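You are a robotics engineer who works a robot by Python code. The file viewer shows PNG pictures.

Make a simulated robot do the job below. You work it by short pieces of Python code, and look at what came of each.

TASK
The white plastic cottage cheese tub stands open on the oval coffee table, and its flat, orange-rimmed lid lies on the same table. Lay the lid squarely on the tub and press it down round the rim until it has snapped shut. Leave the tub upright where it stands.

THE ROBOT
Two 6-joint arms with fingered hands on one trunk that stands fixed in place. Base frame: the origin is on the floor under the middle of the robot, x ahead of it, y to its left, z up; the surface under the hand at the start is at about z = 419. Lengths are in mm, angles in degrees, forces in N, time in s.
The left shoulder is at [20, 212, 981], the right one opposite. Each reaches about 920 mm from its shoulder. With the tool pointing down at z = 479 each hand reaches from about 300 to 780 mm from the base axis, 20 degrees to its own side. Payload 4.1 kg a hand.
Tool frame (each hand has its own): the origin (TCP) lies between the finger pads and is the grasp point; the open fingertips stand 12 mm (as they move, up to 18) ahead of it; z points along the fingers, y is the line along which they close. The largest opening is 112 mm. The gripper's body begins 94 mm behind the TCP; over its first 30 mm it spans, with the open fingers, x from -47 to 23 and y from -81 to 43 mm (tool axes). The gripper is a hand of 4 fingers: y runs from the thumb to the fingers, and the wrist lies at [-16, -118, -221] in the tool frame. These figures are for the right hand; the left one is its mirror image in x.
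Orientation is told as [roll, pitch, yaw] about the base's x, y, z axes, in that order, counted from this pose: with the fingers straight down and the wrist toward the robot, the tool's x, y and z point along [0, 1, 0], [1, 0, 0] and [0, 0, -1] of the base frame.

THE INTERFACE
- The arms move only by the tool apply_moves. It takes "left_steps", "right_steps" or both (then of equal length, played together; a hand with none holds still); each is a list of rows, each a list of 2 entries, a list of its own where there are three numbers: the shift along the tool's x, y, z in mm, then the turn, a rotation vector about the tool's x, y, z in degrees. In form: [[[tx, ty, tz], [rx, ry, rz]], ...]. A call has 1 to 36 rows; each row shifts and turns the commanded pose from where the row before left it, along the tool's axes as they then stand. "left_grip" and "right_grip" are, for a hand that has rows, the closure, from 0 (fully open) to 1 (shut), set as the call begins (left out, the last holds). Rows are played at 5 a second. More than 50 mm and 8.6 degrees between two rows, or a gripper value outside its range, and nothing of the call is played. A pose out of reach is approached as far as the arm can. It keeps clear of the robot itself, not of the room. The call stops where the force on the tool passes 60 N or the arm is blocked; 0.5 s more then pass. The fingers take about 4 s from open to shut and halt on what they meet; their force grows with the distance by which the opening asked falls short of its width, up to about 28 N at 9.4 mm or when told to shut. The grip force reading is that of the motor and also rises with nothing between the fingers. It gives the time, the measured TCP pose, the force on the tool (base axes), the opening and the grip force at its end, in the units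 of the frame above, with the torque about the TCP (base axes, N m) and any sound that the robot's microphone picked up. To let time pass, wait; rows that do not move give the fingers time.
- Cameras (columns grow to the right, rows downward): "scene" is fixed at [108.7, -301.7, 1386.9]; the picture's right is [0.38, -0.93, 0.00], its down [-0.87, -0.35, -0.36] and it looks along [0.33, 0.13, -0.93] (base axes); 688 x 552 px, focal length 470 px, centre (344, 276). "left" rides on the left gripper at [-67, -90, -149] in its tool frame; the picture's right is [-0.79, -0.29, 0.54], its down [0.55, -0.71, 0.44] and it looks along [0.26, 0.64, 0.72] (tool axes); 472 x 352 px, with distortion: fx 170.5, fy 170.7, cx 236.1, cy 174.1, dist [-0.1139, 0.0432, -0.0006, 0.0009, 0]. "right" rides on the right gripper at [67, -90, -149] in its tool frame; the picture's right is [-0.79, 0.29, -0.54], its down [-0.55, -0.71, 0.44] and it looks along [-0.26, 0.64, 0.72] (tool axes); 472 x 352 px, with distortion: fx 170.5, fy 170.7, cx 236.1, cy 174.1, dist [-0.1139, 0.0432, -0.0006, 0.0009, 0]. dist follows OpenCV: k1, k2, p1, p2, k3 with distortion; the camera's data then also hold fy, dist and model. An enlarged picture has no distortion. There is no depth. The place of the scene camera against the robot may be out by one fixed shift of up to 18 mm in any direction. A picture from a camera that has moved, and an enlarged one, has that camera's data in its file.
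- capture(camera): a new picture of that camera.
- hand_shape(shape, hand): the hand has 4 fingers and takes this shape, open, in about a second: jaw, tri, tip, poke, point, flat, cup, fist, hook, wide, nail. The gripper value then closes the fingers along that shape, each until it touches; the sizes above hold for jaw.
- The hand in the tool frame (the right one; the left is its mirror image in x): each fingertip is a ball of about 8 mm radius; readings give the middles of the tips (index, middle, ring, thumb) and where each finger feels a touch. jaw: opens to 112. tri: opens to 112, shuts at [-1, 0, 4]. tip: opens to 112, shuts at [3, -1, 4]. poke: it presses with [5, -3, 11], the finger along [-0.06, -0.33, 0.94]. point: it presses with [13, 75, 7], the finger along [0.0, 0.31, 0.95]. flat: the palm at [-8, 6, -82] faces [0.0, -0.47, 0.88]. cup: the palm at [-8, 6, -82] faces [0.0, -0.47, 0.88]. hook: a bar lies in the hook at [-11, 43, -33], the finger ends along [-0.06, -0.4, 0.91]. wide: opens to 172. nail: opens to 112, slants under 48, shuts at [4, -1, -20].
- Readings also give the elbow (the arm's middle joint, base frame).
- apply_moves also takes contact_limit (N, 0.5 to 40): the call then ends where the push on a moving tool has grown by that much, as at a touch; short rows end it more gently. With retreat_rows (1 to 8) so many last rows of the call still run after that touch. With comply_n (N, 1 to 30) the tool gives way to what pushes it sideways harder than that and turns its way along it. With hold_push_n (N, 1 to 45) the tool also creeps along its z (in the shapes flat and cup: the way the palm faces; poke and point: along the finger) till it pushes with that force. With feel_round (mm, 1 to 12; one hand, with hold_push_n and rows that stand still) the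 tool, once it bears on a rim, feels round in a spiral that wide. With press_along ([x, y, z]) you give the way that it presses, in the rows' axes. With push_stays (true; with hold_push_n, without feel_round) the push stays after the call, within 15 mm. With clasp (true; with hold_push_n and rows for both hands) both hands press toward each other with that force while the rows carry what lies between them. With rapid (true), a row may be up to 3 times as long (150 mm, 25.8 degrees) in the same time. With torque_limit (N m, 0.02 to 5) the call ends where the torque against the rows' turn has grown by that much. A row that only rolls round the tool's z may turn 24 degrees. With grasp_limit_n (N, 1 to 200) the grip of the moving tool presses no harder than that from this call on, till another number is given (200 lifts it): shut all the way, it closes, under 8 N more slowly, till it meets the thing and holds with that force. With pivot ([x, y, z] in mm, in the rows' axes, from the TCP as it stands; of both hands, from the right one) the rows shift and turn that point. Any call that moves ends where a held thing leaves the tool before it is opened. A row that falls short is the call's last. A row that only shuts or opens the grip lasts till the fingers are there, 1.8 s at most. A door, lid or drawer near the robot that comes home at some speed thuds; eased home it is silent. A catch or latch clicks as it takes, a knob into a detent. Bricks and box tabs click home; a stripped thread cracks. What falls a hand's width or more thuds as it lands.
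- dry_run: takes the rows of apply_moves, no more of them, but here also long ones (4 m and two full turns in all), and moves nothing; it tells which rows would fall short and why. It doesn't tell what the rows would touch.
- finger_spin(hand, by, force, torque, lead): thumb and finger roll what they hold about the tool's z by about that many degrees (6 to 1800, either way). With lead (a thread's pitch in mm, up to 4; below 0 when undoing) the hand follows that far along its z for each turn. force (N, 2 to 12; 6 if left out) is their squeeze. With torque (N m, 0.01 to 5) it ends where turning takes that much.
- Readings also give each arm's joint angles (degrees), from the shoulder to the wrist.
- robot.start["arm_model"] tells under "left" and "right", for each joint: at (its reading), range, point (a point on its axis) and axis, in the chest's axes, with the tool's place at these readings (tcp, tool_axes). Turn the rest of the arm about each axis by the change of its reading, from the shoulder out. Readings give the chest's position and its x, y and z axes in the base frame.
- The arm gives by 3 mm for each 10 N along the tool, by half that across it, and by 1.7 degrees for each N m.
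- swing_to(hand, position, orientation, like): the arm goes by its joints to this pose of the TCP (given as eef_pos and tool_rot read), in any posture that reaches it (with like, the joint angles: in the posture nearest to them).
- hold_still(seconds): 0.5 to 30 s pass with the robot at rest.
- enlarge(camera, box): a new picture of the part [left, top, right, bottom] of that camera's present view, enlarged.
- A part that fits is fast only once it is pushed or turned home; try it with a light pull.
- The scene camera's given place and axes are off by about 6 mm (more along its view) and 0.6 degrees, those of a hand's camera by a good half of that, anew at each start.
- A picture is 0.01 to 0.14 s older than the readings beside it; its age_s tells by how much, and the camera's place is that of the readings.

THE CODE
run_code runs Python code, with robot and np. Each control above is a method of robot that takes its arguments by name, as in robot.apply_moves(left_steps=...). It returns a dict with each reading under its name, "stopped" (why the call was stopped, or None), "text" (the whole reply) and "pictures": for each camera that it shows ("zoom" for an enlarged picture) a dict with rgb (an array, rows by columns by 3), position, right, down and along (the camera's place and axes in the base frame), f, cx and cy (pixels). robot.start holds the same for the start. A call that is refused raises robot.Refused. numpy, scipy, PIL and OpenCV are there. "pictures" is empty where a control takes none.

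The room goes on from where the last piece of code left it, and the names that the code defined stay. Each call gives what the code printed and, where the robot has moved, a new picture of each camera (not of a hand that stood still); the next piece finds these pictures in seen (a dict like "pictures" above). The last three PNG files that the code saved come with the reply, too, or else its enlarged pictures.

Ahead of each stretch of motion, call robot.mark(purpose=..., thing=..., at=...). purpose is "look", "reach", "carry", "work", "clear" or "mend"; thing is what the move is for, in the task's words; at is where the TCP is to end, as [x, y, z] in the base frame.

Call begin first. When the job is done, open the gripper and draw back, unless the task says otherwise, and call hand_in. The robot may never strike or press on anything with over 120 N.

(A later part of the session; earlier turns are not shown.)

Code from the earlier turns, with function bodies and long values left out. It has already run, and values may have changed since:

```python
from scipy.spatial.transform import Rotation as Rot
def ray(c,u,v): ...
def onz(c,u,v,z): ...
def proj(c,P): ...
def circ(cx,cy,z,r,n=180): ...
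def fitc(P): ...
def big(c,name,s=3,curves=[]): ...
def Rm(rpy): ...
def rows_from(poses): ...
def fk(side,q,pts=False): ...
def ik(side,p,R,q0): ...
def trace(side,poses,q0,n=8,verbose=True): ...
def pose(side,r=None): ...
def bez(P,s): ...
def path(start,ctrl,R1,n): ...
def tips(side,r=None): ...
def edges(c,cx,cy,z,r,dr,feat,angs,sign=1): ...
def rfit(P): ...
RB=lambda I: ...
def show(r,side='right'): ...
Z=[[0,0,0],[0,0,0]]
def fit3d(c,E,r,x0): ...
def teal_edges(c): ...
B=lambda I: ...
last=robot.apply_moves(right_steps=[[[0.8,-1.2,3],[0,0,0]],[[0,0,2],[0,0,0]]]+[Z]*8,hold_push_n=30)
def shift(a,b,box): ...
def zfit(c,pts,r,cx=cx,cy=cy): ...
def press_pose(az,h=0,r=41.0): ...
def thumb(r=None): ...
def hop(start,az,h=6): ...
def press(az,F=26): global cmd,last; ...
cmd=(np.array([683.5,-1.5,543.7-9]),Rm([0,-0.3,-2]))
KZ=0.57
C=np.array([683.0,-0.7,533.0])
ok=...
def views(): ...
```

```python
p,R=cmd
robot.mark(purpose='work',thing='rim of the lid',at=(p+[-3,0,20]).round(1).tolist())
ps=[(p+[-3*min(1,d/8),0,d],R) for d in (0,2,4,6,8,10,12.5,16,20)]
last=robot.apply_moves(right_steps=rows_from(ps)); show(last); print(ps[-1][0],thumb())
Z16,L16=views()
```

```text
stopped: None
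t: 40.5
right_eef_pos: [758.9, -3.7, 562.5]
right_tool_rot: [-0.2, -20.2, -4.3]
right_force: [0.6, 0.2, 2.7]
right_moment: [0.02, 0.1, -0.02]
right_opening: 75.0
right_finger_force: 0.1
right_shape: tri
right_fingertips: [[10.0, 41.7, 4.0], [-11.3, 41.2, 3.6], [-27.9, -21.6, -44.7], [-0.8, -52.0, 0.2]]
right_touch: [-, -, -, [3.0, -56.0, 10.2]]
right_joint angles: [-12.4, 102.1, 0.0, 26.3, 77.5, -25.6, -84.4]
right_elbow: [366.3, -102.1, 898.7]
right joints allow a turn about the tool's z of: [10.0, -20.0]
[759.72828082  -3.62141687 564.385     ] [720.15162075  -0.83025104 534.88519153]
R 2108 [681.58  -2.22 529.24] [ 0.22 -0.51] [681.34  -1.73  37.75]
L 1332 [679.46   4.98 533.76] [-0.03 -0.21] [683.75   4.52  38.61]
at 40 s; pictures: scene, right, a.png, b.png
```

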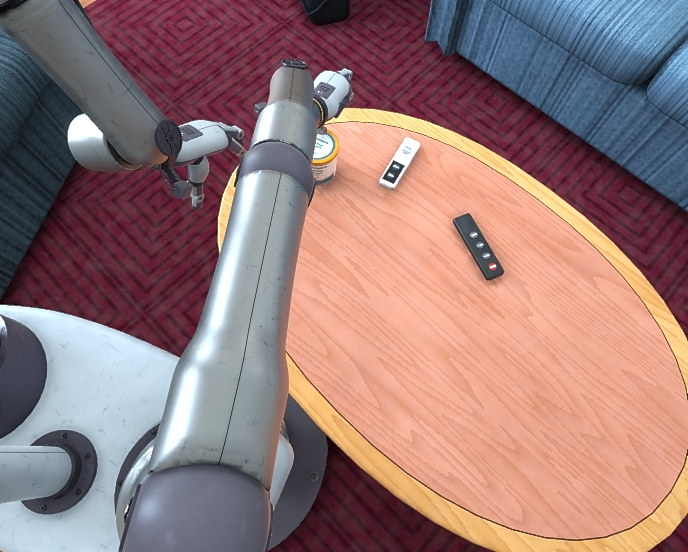

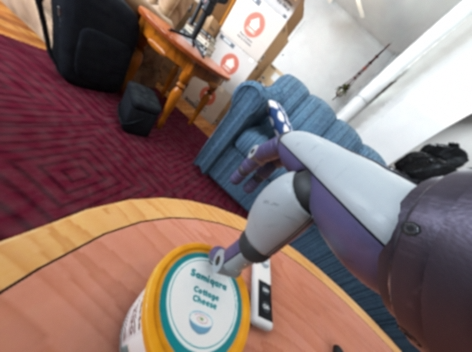

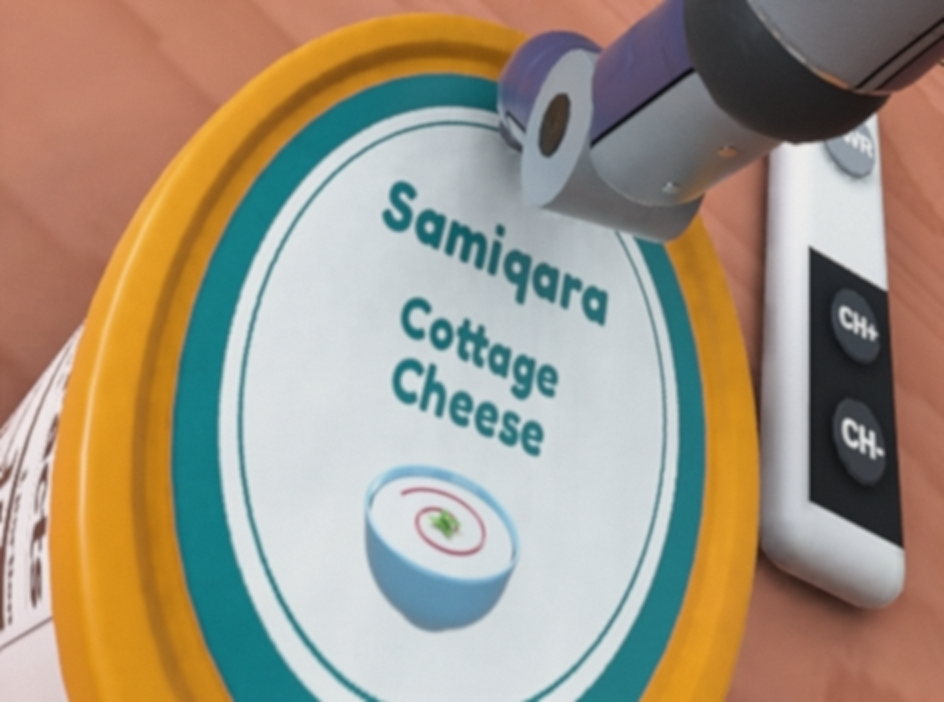

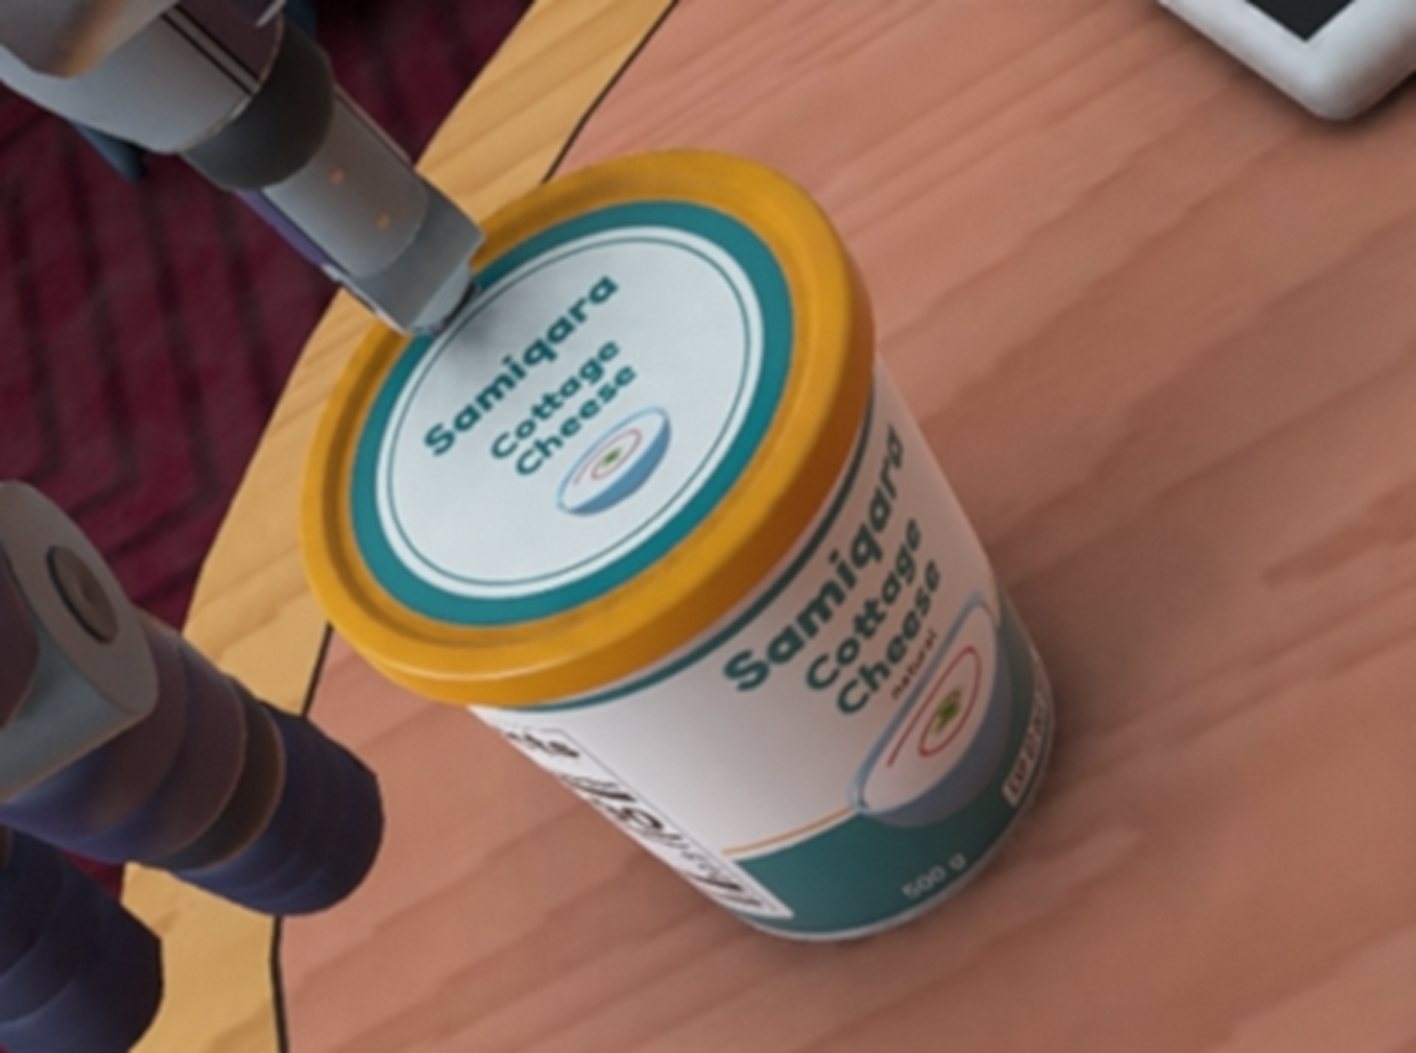

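```python
C=np.array([681.3,-1.8,533.0]); TH=np.array([3.0,-47.5,12.5])
def press_pose(az,h=0,r=37.0):
    a=np.radians(az); pt=C+[r*np.cos(a),r*np.sin(a),h]
    R=Rm([0,-6.5-2*np.cos(a),-4])
    return pt-R@TH,R
def thumb(r=None):
    r=r or last; p,R=pose('right',r); return p+R@(np.array(r['right_fingertips'][3])+[3,-4.5,9])
cmd=(np.array([759.3,-3.7,561.3]),cmd[1])
print(robot.dry_run(right_steps=rows_from([cmd,press_pose(-45,8),press_pose(-45,-14)]))['text'])
ok=press(-45,28)
Z17,L17=views()
```

```text
every row is in reach
right fingertips at the last pose, as now bent (base frame): [[796.0, -27.0, 540.0], [794.0, -48.0, 540.0], [723.0, -59.0, 579.0], [702.0, -30.0, 531.0]]
az -45 hover [707.5 -27.5 540.8] err [-0.  -0.5 -1.8] [-0.3, 0.3, 0.7] None []
stopped: None
t: 43.3
right_eef_pos: [756.7, -34.2, 550.9]
right_tool_rot: [0.3, -7.2, -4.1]
right_force: [-0.4, -2.4, 24.1]
right_mean force: [-1.23, -1.5, 19.46]
right_moment: [0.05, 1.08, 0.12]
right_opening: 67.8
right_finger_force: 0.1
right_shape: tri
right_fingertips: [[10.0, 41.7, 4.0], [-11.3, 41.2, 3.6], [-27.9, -21.6, -44.7], [-2.2, -42.4, 2.8]]
right_touch: [-, -, -, [1.9, -47.0, 12.3]]
right_joint angles: [-4.1, 105.5, 0.0, 11.1, 130.4, -26.3, -141.8]
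right_elbow: [369.0, -142.5, 865.2]
right joints allow a turn about the tool's z of: [0.0, -10.0]
thumb [711.8 -30.1 533.3] [714.9 -33.4 542.8]
R 3128 [682.48  -0.17 528.99] [-29.38  36.34] [685.94  -4.43  37.96]
L 1502 [670.01   4.35 552.03] [ 3.02032064e+19 -3.98178413e+18] [690.29   1.69  37.24]
at 43 s; pictures: scene, right, a.png, b.png
```

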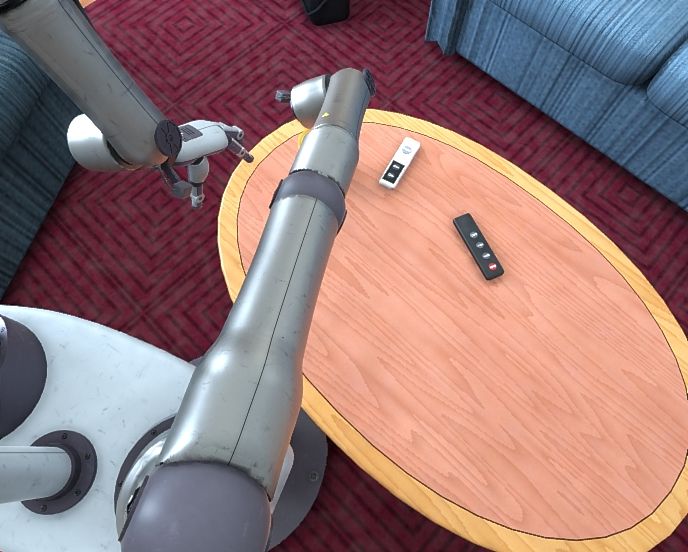

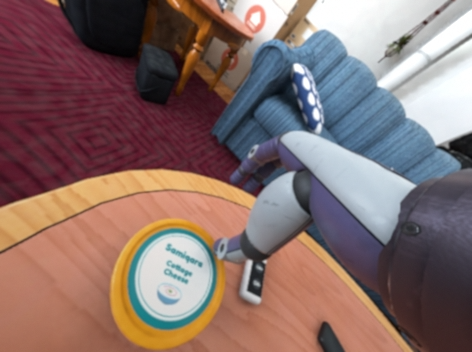

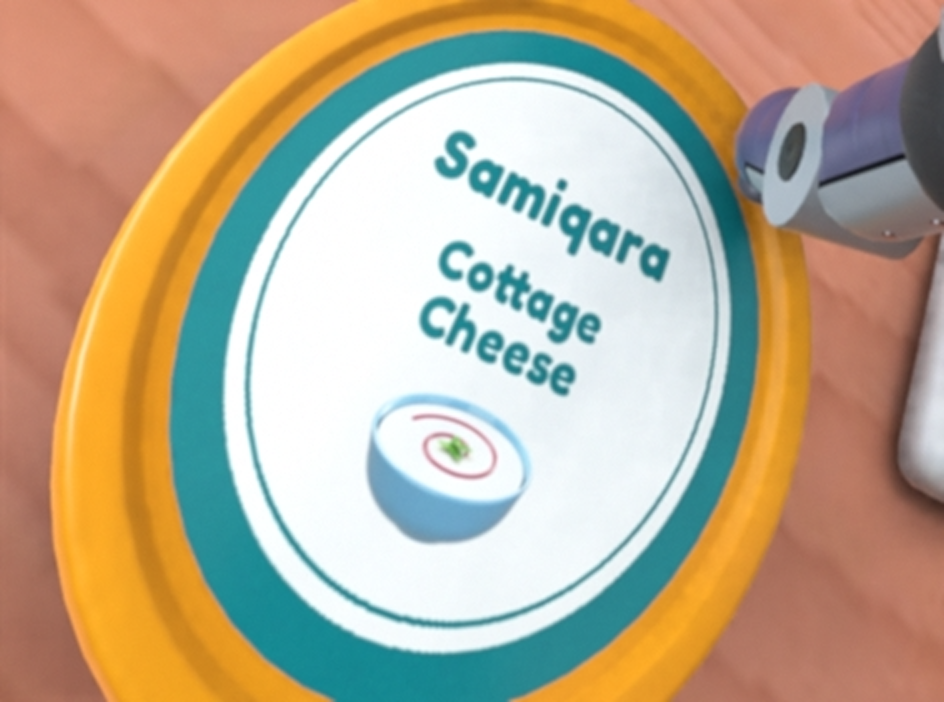

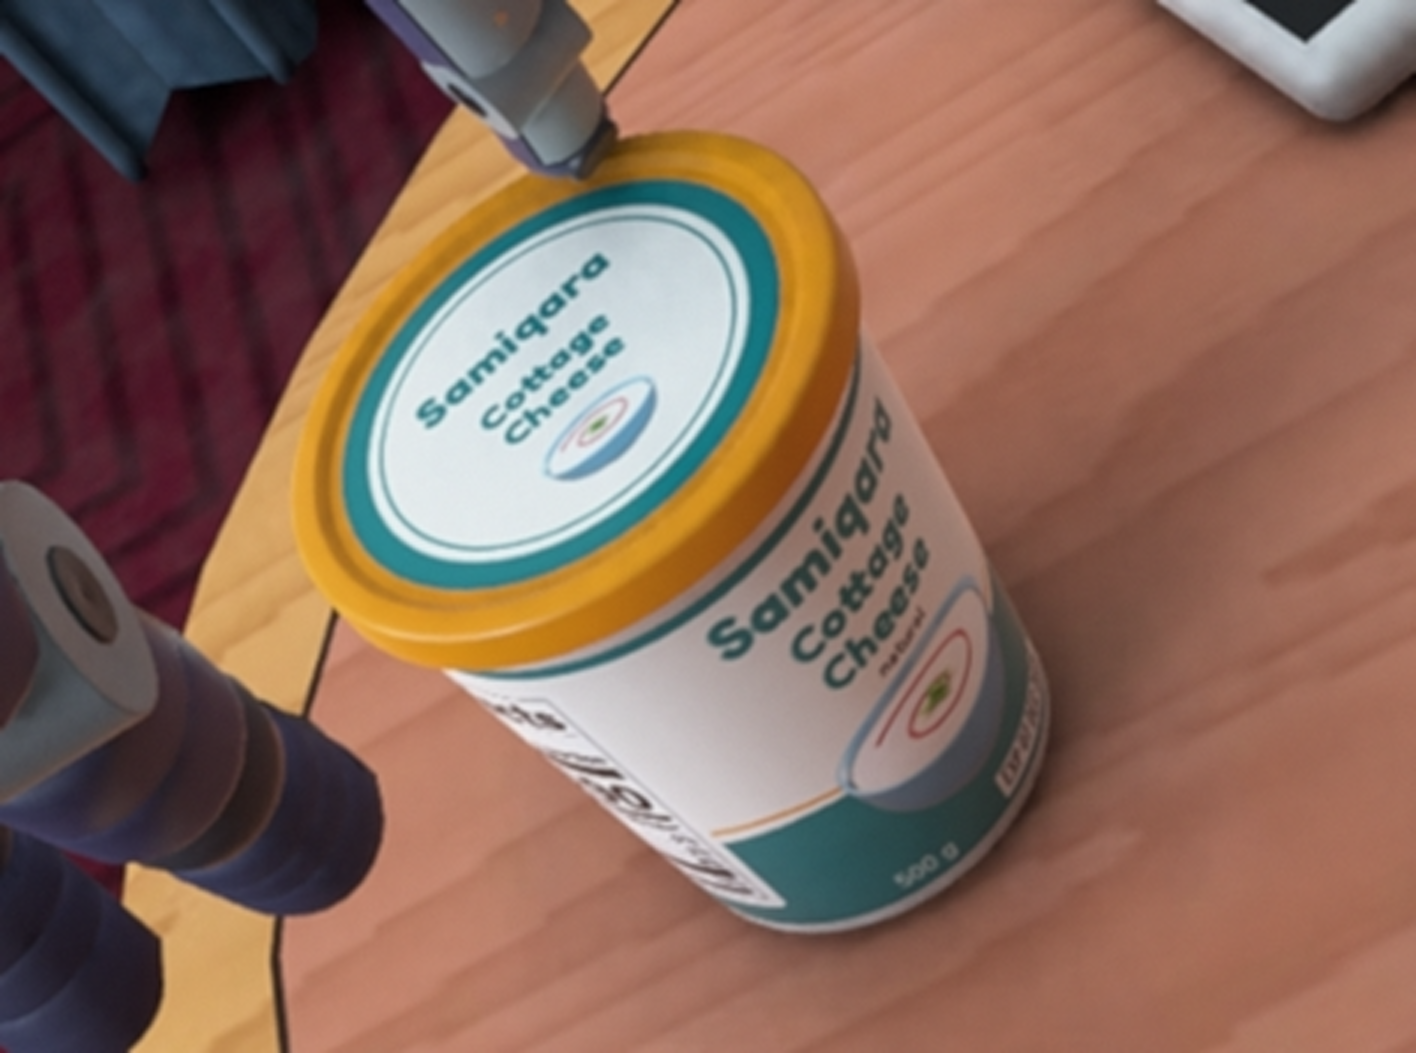

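```python
def hop(start,az,h=6):
    p1,R1=press_pose(az,h); p0,R0_=start
    t0=p0+R0_@TH; t1=p1+R1@TH
    rv=Rot.from_matrix(R0_.T@R1).as_rotvec(); top=C[2]+h+5; dz=top-t0[2]
    ps=[start]
    for e,z in ((0,t0[2]+.2*dz),(0,t0[2]+.42*dz),(0,t0[2]+.68*dz),(0.08,top-1),(0.42,top+1),(0.82,top-1),(1,t1[2])):
        R=R0_@Rot.from_rotvec(rv*e).as_matrix(); t=t0*(1-e)+t1*e; t[2]=z
        ps.append((t-R@TH,R))
    return ps
def press(az,F=26):
    global last,cmd
    robot.mark(purpose='work',thing='rim of the lid',at=press_pose(az)[0].round(1).tolist())
    ps=hop(cmd,az); last=robot.apply_moves(right_steps=rows_from(ps))
    heard=[l for l in last['text'].split('\n') if 'heard' in l]
    p,R=pose('right'); want=ps[-1][0]+ps[-1][1]@TH; err=want-thumb()
    print('az',az,'hover',thumb().round(1),'err',err.round(1),last['right_force'],last['stopped'],heard)
    if last['stopped'] or np.abs(err[:2]).max()>7: return False
    d=np.r_[err[:2]*0.8,-max(0,thumb()[2]-C[2]-2)]
    a=np.radians(az); u=np.array([-0.12*np.cos(a),-0.12*np.sin(a),-1])
    last=robot.apply_moves(right_steps=[[(R.T@d).tolist(),[0,0,0]]]+[Z]*3,hold_push_n=F,press_along=(R.T@u/np.linalg.norm(u)).tolist())
    show(last); print('thumb',thumb().round(1))
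    pc=p+d; pc=pc+u*(pc[2]-(last['right_eef_pos'][2]-KZ*last['right_force'][2])); cmd=(pc,R)
    return last['stopped'] is None
def press_pose(az,h=0,r=39.0):
    a=np.radians(az); pt=C+[r*np.cos(a),r*np.sin(a),h]
    R=Rm([0,-6.5-2*np.cos(a),-4])
    return pt-R@TH,R
ok=press(-90,28)
Z18,L18=views()
if ok: ok=press(-135,28)
Z19,L19=views()
```

```text
az -90 hover [680.2 -40.5 537.8] err [ 1.1 -0.3  1.2] [0.4, 1.1, -0.1] None []
stopped: None
t: 46.4
right_eef_pos: [730.0, -45.7, 549.4]
right_tool_rot: [0.6, -5.4, -3.9]
right_force: [-1.2, -2.5, 24.6]
right_mean force: [-0.71, -0.67, 19.69]
right_moment: [0.11, 1.16, 0.07]
right_opening: 68.2
right_finger_force: 0.1
right_shape: tri
right_fingertips: [[10.0, 41.7, 4.0], [-11.3, 41.2, 3.6], [-27.9, -21.6, -44.7], [-0.8, -43.1, 2.5]]
right_touch: [-, -, -, [3.5, -47.9, 11.5]]
right_joint angles: [-4.9, 95.1, 0.0, 33.6, 110.2, -21.6, -118.6]
right_elbow: [384.7, -157.3, 927.1]
right joints allow a turn about the tool's z of: [20.0, -10.0]
thumb [684.  -40.2 533.5]
R 3019 [680.02  -2.47 529.14] [ 0.23 -0.63] [679.72  -2.24  37.84]
L 1596 [679.11   4.9  533.66] [-0.05 -0.45] [683.28   4.47  38.59]
az -135 hover [653.  -29.9 538.7] err [0.8 0.5 0.3] [0.5, 0.3, 0.5] None []
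stopped: None
t: 49.6
right_eef_pos: [701.8, -31.9, 549.0]
right_tool_rot: [0.4, -3.9, -4.2]
right_force: [-0.6, -0.4, 24.6]
right_mean force: [-0.93, -0.48, 20.24]
right_moment: [0.15, 1.16, 0.05]
right_opening: 69.7
right_finger_force: 0.1
right_shape: tri
right_fingertips: [[10.0, 41.7, 4.0], [-11.3, 41.2, 3.6], [-27.9, -21.6, -44.7], [-0.3, -44.0, 3.9]]
right_touch: [-, -, -, [3.0, -48.7, 12.0]]
right_joint angles: [-7.6, 92.1, 0.0, 42.2, 100.7, -22.9, -105.7]
right_elbow: [384.3, -149.8, 949.0]
right joints allow a turn about the tool's z of: [30.0, -10.0]
thumb [654.6 -25.6 532.9]
R 2243 [680.29  -2.56 528.17] [ 0.21 -0.54] [679.45  -2.01  37.59]
L 1277 [679.22   5.02 533.45] [-0.24 -0.33] [683.18   4.52  38.69]
at 50 s; pictures: scene, right, a.png, b.png
```

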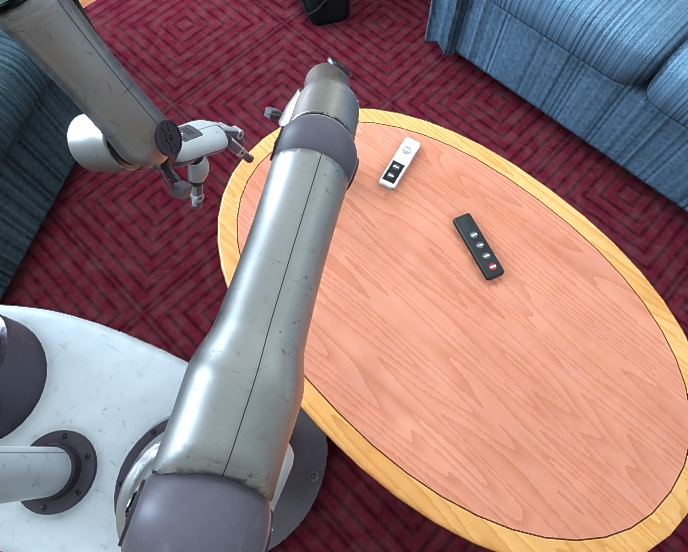

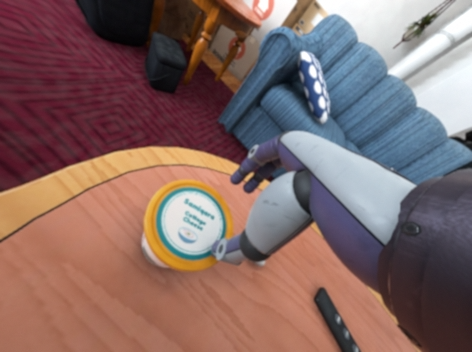

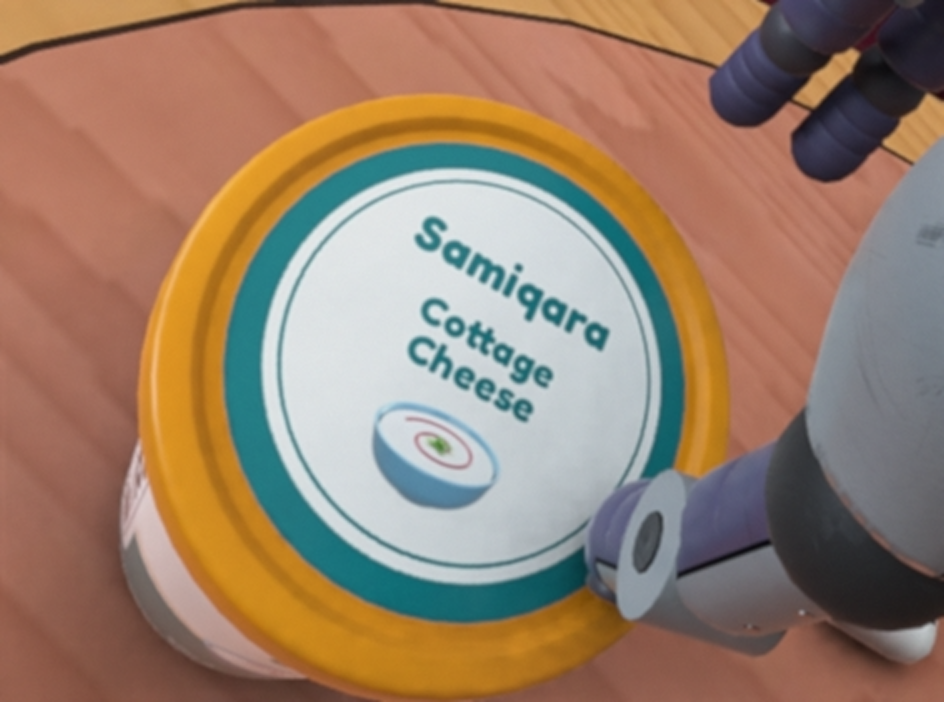

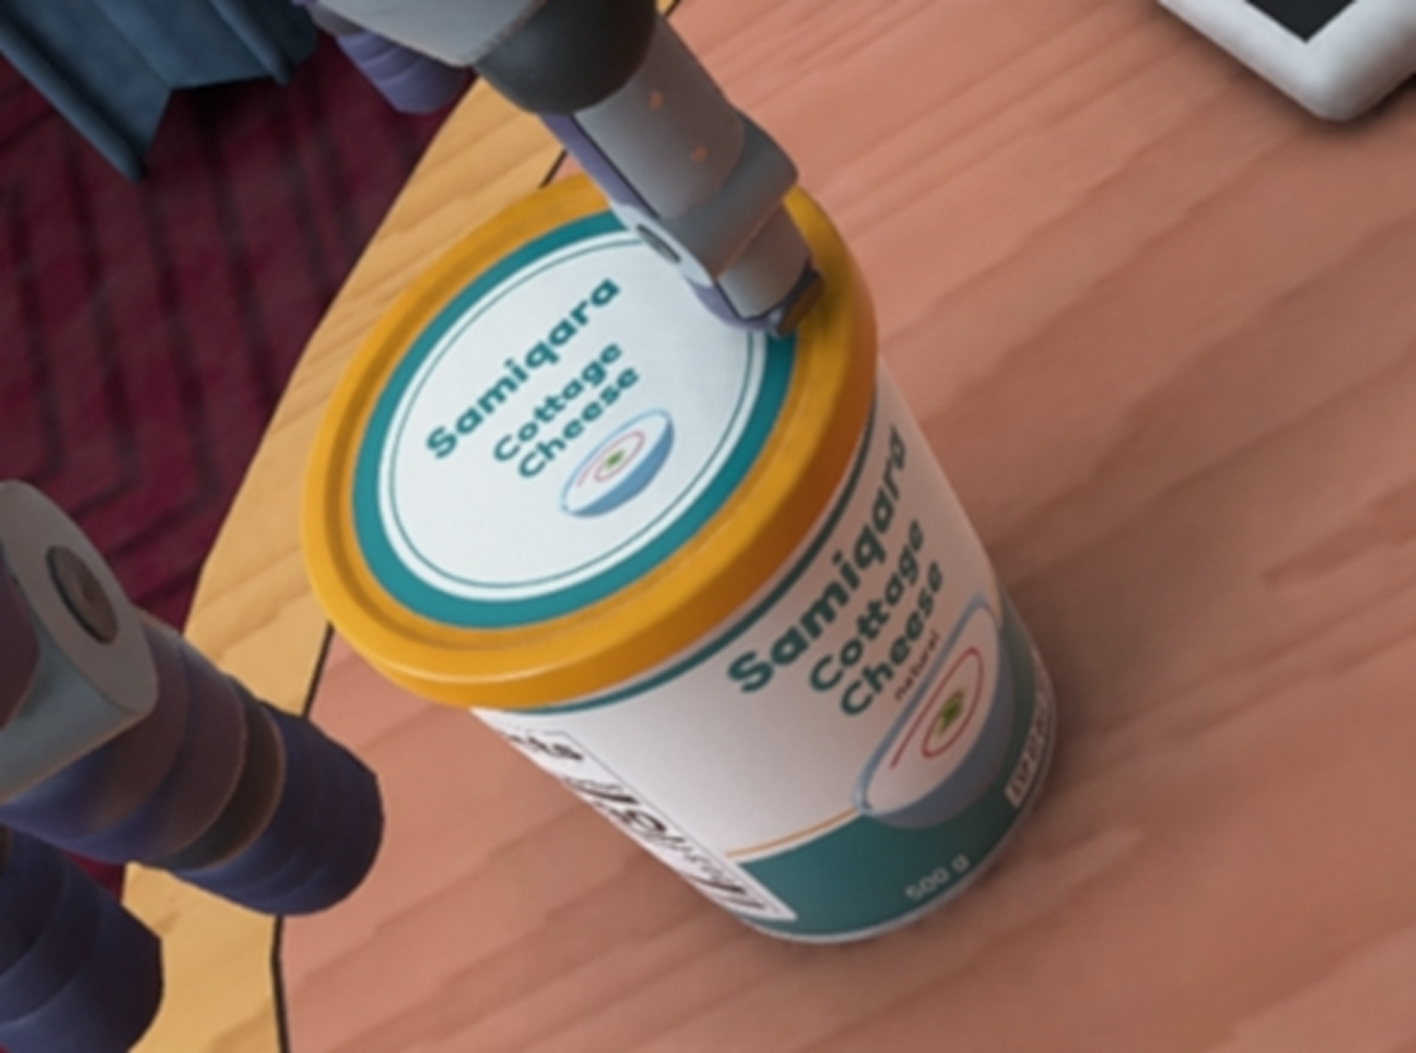

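```python
robot.mark(purpose='reach',thing='orange-rimmed lid',at=[683,-2,533.5])
p,R=cmd
ps=[(p+[0,0,d],R) for d in (0,5,11,17,22)]
last=robot.apply_moves(right_steps=rows_from(ps)); show(last)
p,R=pose('right')
ps=path((p,R),[[683,-2,p[2]+2],[683,-2,553]],Rm([0,-0.3,-2]),5)
last=robot.apply_moves(right_steps=rows_from(ps),right_grip=0.04); show(last); print(tips('right'))
p,R=pose('right')
if last['right_opening']>104 and np.hypot(*(p[:2]-[683,-2]))<3:
    ps=path((p,R),[[682.5,-2,533.5]],R,4)
    last=robot.apply_moves(right_steps=rows_from(ps),contact_limit=4); show(last); print(tips('right'))
Z20,L20=views()
```

```text
stopped: None
t: 50.8
right_eef_pos: [702.2, -33.2, 555.6]
right_tool_rot: [0.0, -4.8, -4.2]
right_force: [0.7, -0.5, -0.3]
right_moment: [0.03, 0.0, -0.01]
right_opening: 68.9
right_finger_force: 0.0
right_shape: tri
right_fingertips: [[10.0, 41.7, 4.0], [-11.3, 41.2, 3.6], [-27.9, -21.6, -44.7], [0.4, -43.5, 3.1]]
right_joint angles: [-8.4, 90.8, 0.0, 44.4, 96.5, -23.5, -101.2]
right_elbow: [390.5, -145.7, 957.7]
right joints allow a turn about the tool's z of: [40.0, -10.0]
stopped: None
t: 52.3
right_eef_pos: [681.4, -3.2, 556.2]
right_tool_rot: [0.2, -0.4, -2.1]
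right_force: [0.7, 1.1, -0.4]
right_moment: [-0.02, 0.0, -0.01]
right_opening: 104.9
right_finger_force: 0.2
right_shape: tri
right_fingertips: [[12.2, 61.0, 4.3], [-11.0, 61.3, 3.6], [-27.9, -21.6, -44.7], [-1.2, -63.2, 3.2]]
right_joint angles: [-9.8, 91.2, 0.0, 44.0, 108.6, -24.4, -112.9]
right_elbow: [385.2, -134.4, 963.6]
right joints allow a turn about the tool's z of: [30.0, -10.0]
[[742.834849     6.77043097 552.36857277]
 [742.28010323 -16.42712283 552.98966469]
 [658.47579047 -30.43412469 600.65045635]
 [618.22277587  -2.07301792 552.55469315]]
stopped: None
t: 53.6
right_eef_pos: [682.1, -1.4, 530.6]
right_tool_rot: [0.1, -0.3, -2.0]
right_force: [0.3, 0.1, 0.1]
right_moment: [0.01, 0.0, 0.04]
right_opening: 104.9
right_finger_force: 0.1
right_shape: tri
right_fingertips: [[12.2, 61.0, 4.3], [-11.0, 61.3, 3.6], [-27.9, -21.6, -44.7], [-1.2, -63.2, 3.2]]
right_joint angles: [-8.9, 95.3, 0.0, 39.2, 110.4, -24.0, -115.5]
right_elbow: [382.3, -134.7, 930.9]
right joints allow a turn about the tool's z of: [30.0, -10.0]
[[743.51042939   8.67042788 526.640752  ]
 [742.99708174 -14.52697417 527.30182106]
 [659.303387   -28.59895223 575.13752837]
 [618.91443693  -0.38865269 527.06704146]]
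R 1398 [679.35  -2.02 528.54] [ 0.38 -0.26] [678.54  -1.18  37.53]
L 1060 [678.85   5.1  533.74] [-0.07 -0.19] [683.12   4.64  38.61]
at 54 s; pictures: scene, right, a.png, b.png
```

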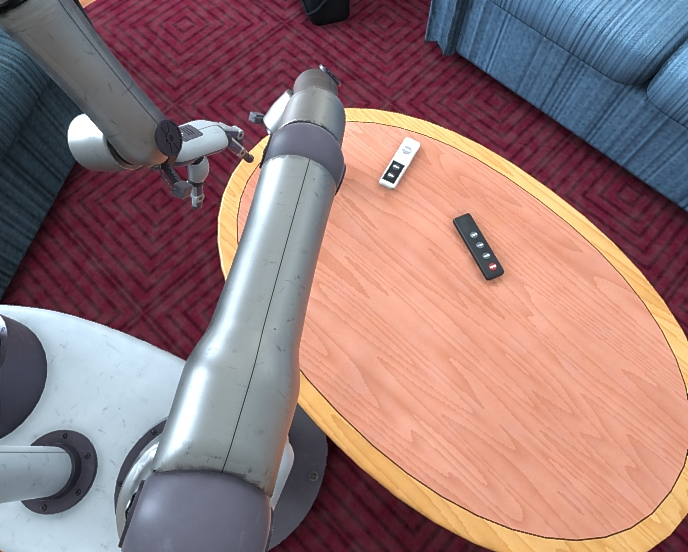

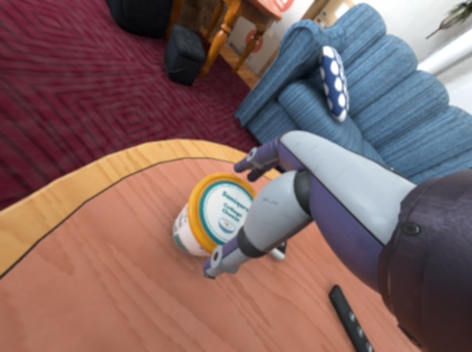

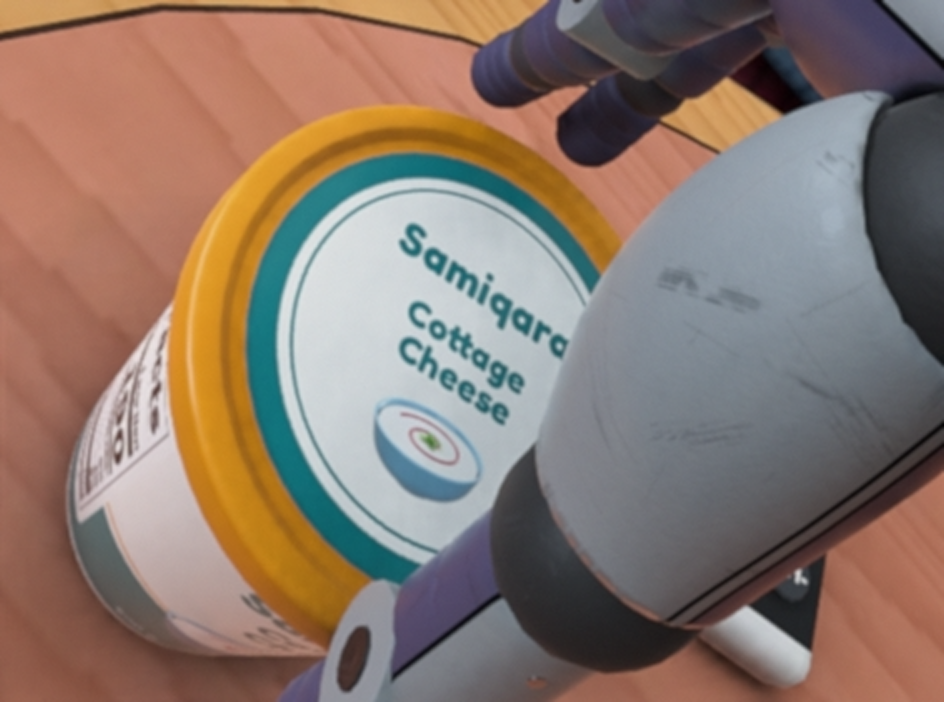

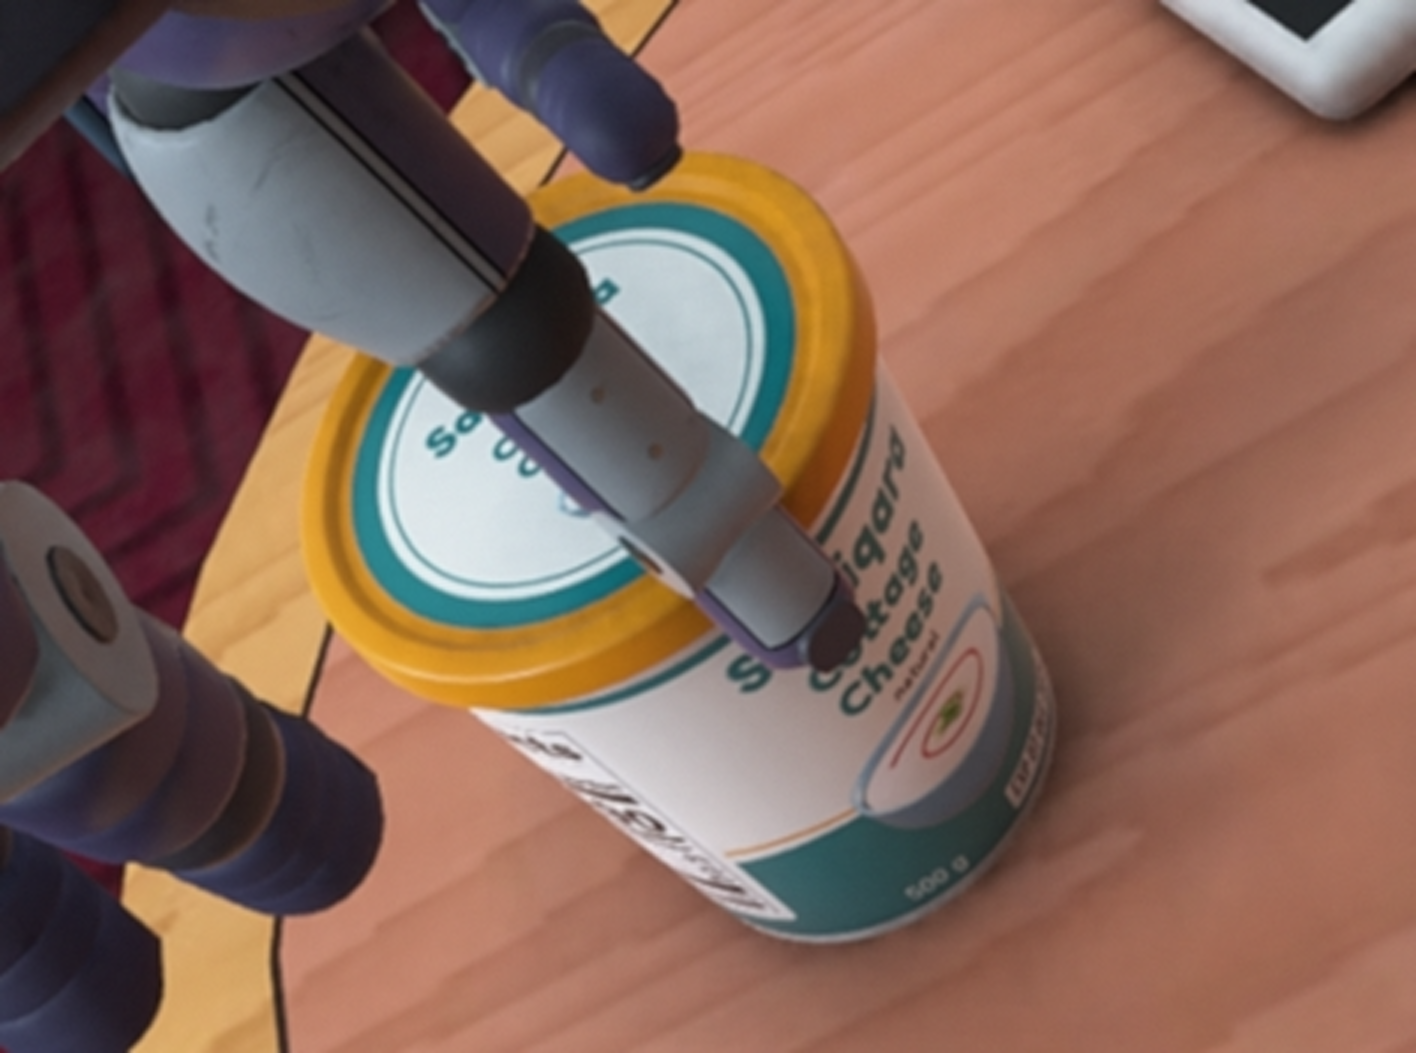

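```python
robot.mark(purpose='work',thing='orange-rimmed lid',at=[682,-1.5,537])
last=robot.apply_moves(right_steps=[[[0,0,-1],[0,0,0]]]+[Z]*5,right_grip=1.0,grasp_limit_n=7.5); show(last)
Z21,L21=views()
last=robot.apply_moves(right_steps=[[[0,0,-1.5],[0,0,0]]]*4+[Z]*3); show(last)
Z22,L22=views()
for n,c in (('L21',L21),('L22',L22)):
    try: print(n,'tub',shift(L20,c,(860,690,1040,900)),'lidL',shift(L20,c,(320,480,480,660)))
    except Exception as e: print(e)
```

```text
stopped: None
t: 55.3
right_eef_pos: [682.9, -2.3, 533.2]
right_tool_rot: [0.1, -0.4, -1.9]
right_force: [2.0, -0.2, 0.5]
right_mean force: [0.75, -0.22, 0.15]
right_moment: [-0.01, 0.04, 0.01]
right_opening: 96.3
right_finger_force: 7.7
right_shape: tri
right_fingertips: [[10.8, 51.9, 5.3], [-10.8, 51.0, 3.4], [-27.3, -23.5, -55.1], [-0.4, -56.6, 3.6]]
right_touch: [[10.0, 46.1, 2.7], [-10.0, 46.0, 4.1], -, [1.8, -50.4, -1.2]]
right_joint angles: [-9.0, 95.0, 0.0, 39.4, 110.2, -24.0, -115.3]
right_elbow: [380.6, -136.9, 936.0]
right joints allow a turn about the tool's z of: [30.0, -10.0]
R 1366 [683.32  -2.54 527.93] [ 0.41 -0.25] [682.14  -1.42  37.36]
L 1065 [682.65   5.1  533.78] [-0.15 -0.2 ] [687.02   4.64  38.64]
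stopped: None
t: 56.8
right_eef_pos: [682.9, -1.1, 536.9]
right_tool_rot: [0.1, -0.2, -2.0]
right_force: [0.2, 0.8, -4.6]
right_mean force: [-0.17, -0.12, -4.56]
right_moment: [-0.01, 0.05, -0.02]
right_opening: 95.5
right_finger_force: 7.5
right_shape: tri
right_fingertips: [[11.7, 50.7, 5.6], [-11.1, 49.7, 4.1], [-27.1, -23.8, -61.3], [-0.4, -56.6, 3.6]]
right_touch: [[9.7, 44.6, 3.7], [-9.3, 43.8, 4.3], -, [0.6, -51.4, 5.1]]
right_joint angles: [-9.2, 94.2, 0.0, 40.4, 110.0, -24.1, -114.9]
right_elbow: [384.4, -134.8, 938.2]
right joints allow a turn about the tool's z of: [30.0, -10.0]
R 1413 [680.14  -1.74 529.44] [-1.72  0.18] [679.84  -2.17  38.72]
L 1119 [681.14   6.01 534.97] [-2.37  0.35] [686.71   5.55  39.37]
L21 tub [-5.29 -3.52] lidL [-3.81 -3.83]
L22 tub [-7.55 -4.03] lidL [-5.17 -1.99]
at 57 s; pictures: scene, right, a.png, b.png
```

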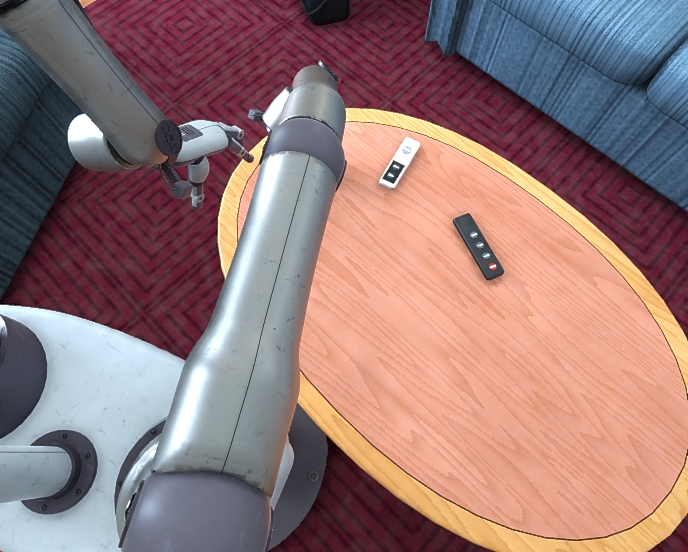

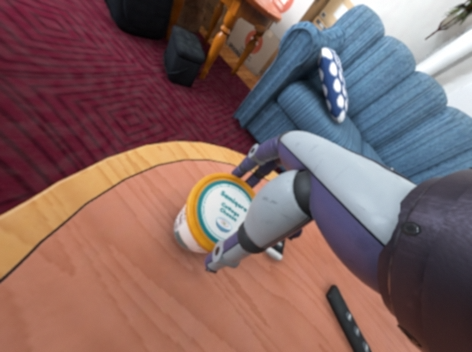

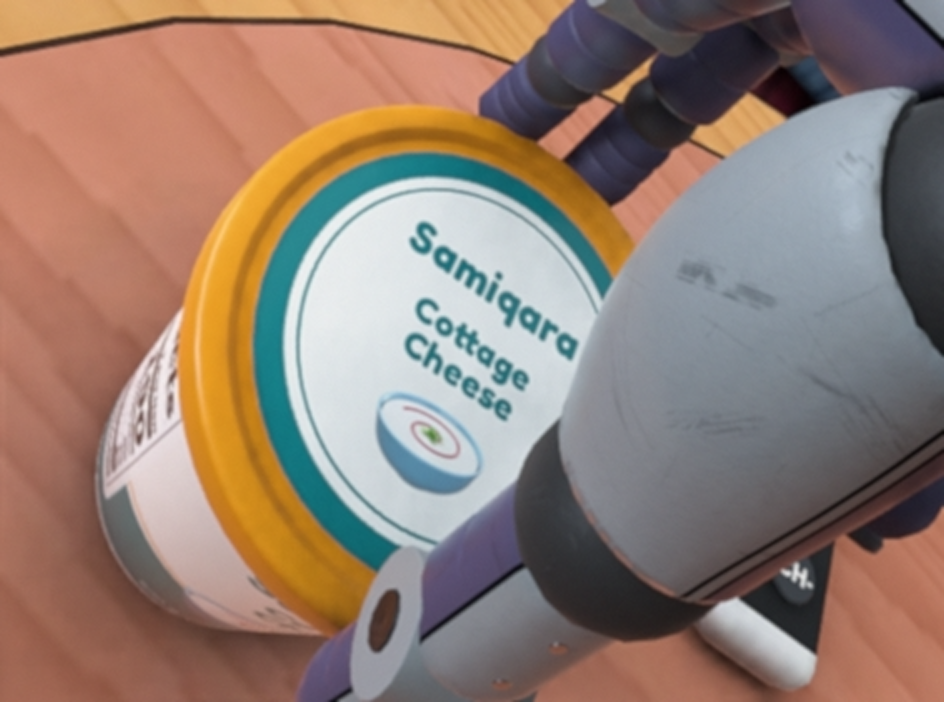

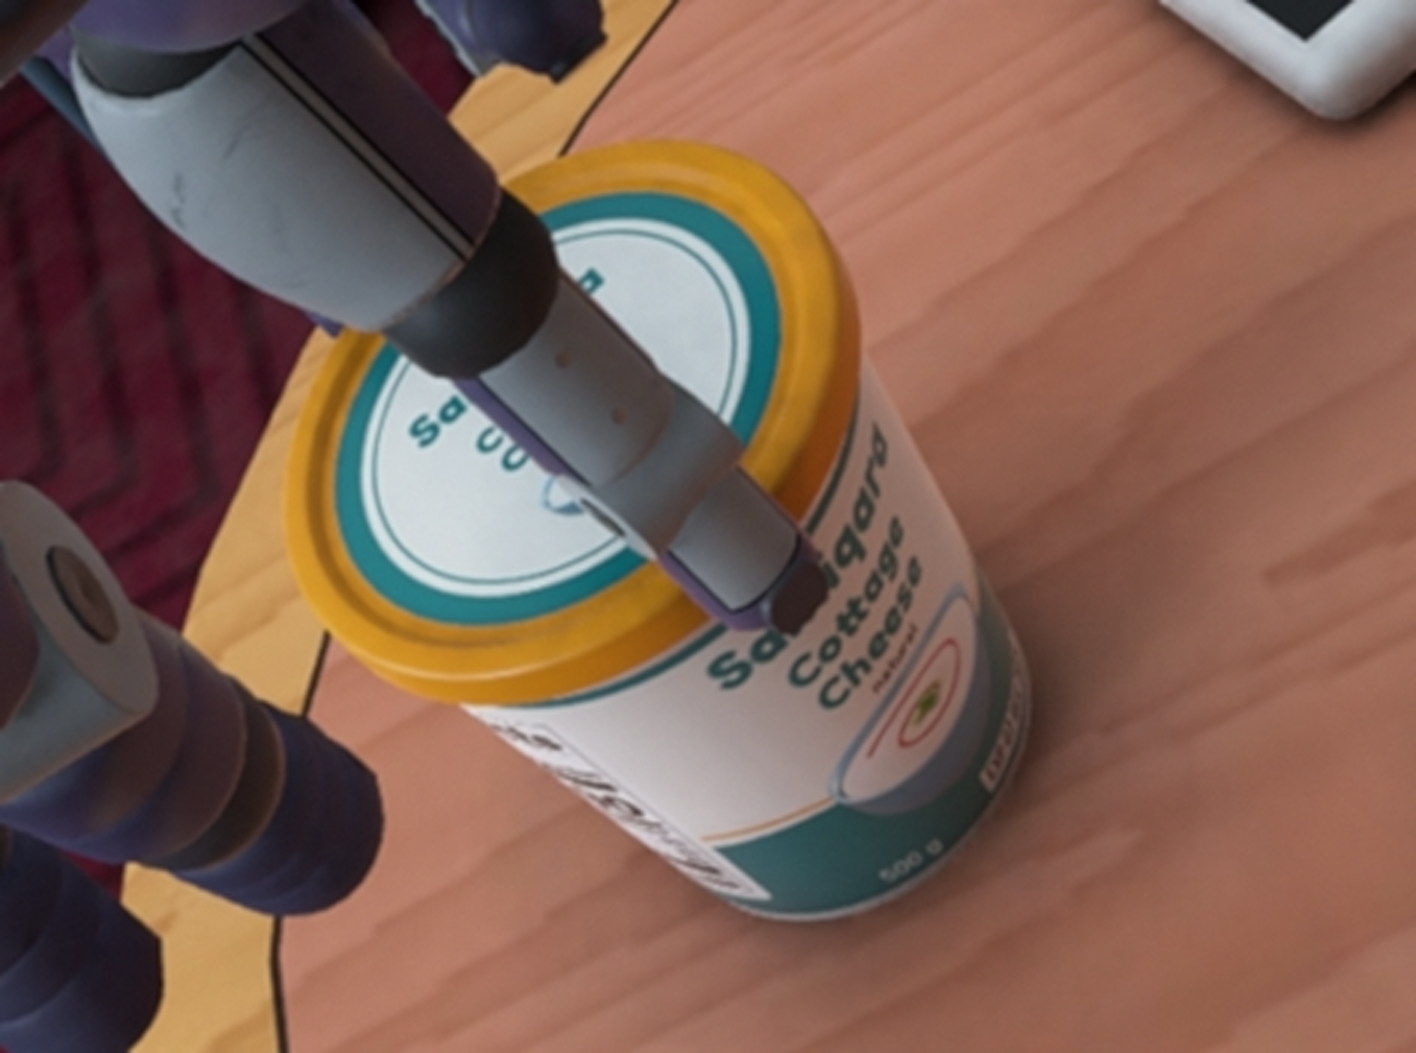

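```python
robot.mark(purpose='work',thing='orange-rimmed lid',at=[683,-1.5,533])
last=robot.apply_moves(right_steps=[[[0,0,1.5],[0,0,0]]]*3+[[[0,0,0.7],[0,0,0]]]); show(last)
if last['right_force'][2]>-2.5:
    robot.mark(purpose='clear',thing='cottage cheese tub',at=[610,-150,650])
    p,R=pose('right')
    ps=[(p,R)]*3+[(p+[0,0,1],R)]
    last=robot.apply_moves(right_steps=rows_from(ps),right_grip=0.0,grasp_limit_n=200); show(last)
    if last['right_opening']>103:
        p,R=pose('right')
        ps=path((p,R),[p+[0,0,60],p+[0,-10,110],[610,-150,650]],Rm([0,0,-14]),11)
        last=robot.apply_moves(right_steps=rows_from(ps)); show(last)
Lf=robot.enlarge(camera='left',box=[215,118,295,180])['pictures']['zoom']
uv=proj(robot.capture(camera='right')['pictures']['right'],[683,-2,490])[0]
Rf=robot.enlarge(camera='right',box=[max(0,int(uv[0]-70)),int(uv[1]-52),int(uv[0]+70),int(uv[1]+52)])['pictures']['zoom']
Sf=robot.enlarge(camera='scene',box=[280,115,360,195])['pictures']['zoom']
big(Lf,'a.png',2); big(Rf,'b.png',2); big(Sf,'c.png',1)
o,i=teal_edges(Lf); x=fit3d(Lf,o,38.1,[683,5,533]); print(x[:3],np.degrees(x[3:]))
```

```text
stopped: None
t: 57.8
right_eef_pos: [684.0, -2.3, 534.7]
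right_tool_rot: [0.2, -0.4, -2.0]
right_force: [0.7, -0.2, 2.3]
right_moment: [-0.02, 0.07, 0.02]
right_opening: 95.6
right_finger_force: 7.9
right_shape: tri
right_fingertips: [[11.7, 50.7, 5.6], [-11.1, 49.7, 4.1], [-27.1, -23.8, -61.3], [-0.1, -58.1, 4.2]]
right_touch: [[9.7, 45.1, 2.9], [-10.0, 43.7, 4.9], -, [1.3, -50.4, 3.1]]
right_joint angles: [-9.0, 94.7, 0.0, 39.6, 110.7, -24.1, -115.8]
right_elbow: [382.9, -133.8, 937.7]
right joints allow a turn about the tool's z of: [30.0, -10.0]
stopped: None
t: 60.4
right_eef_pos: [682.8, -1.6, 534.3]
right_tool_rot: [0.2, -0.4, -2.0]
right_force: [-1.3, 0.7, -0.5]
right_moment: [-0.01, 0.0, 0.04]
right_opening: 107.7
right_finger_force: 0.1
right_shape: tri
right_fingertips: [[12.2, 63.1, 4.3], [-10.7, 63.6, 4.1], [-26.9, -22.2, -45.9], [1.1, -63.8, 1.6]]
right_joint angles: [-9.0, 94.8, 0.0, 39.6, 110.2, -24.1, -115.3]
right_elbow: [382.2, -133.3, 937.6]
right joints allow a turn about the tool's z of: [30.0, -10.0]
stopped: None
t: 63.0
right_eef_pos: [611.0, -151.0, 649.4]
right_tool_rot: [0.0, -0.3, -13.6]
right_force: [-0.3, -0.5, -1.0]
right_moment: [-0.05, -0.01, -0.02]
right_opening: 107.7
right_finger_force: 0.0
right_shape: tri
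right_fingertips: [[12.2, 63.1, 4.3], [-10.7, 63.6, 4.1], [-26.9, -21.9, -44.7], [1.1, -63.8, 1.6]]
right_joint angles: [-5.8, 64.7, 0.0, 85.3, 75.0, -28.7, -70.0]
right_elbow: [369.5, -218.5, 1111.9]
right joints allow a turn about the tool's z of: [100.0, -30.0]
[682.4131495    5.5338887  533.61239255] [-0.11281992 -0.20716347]
at 63 s; pictures: scene, right, a.png, b.png, c.png
```

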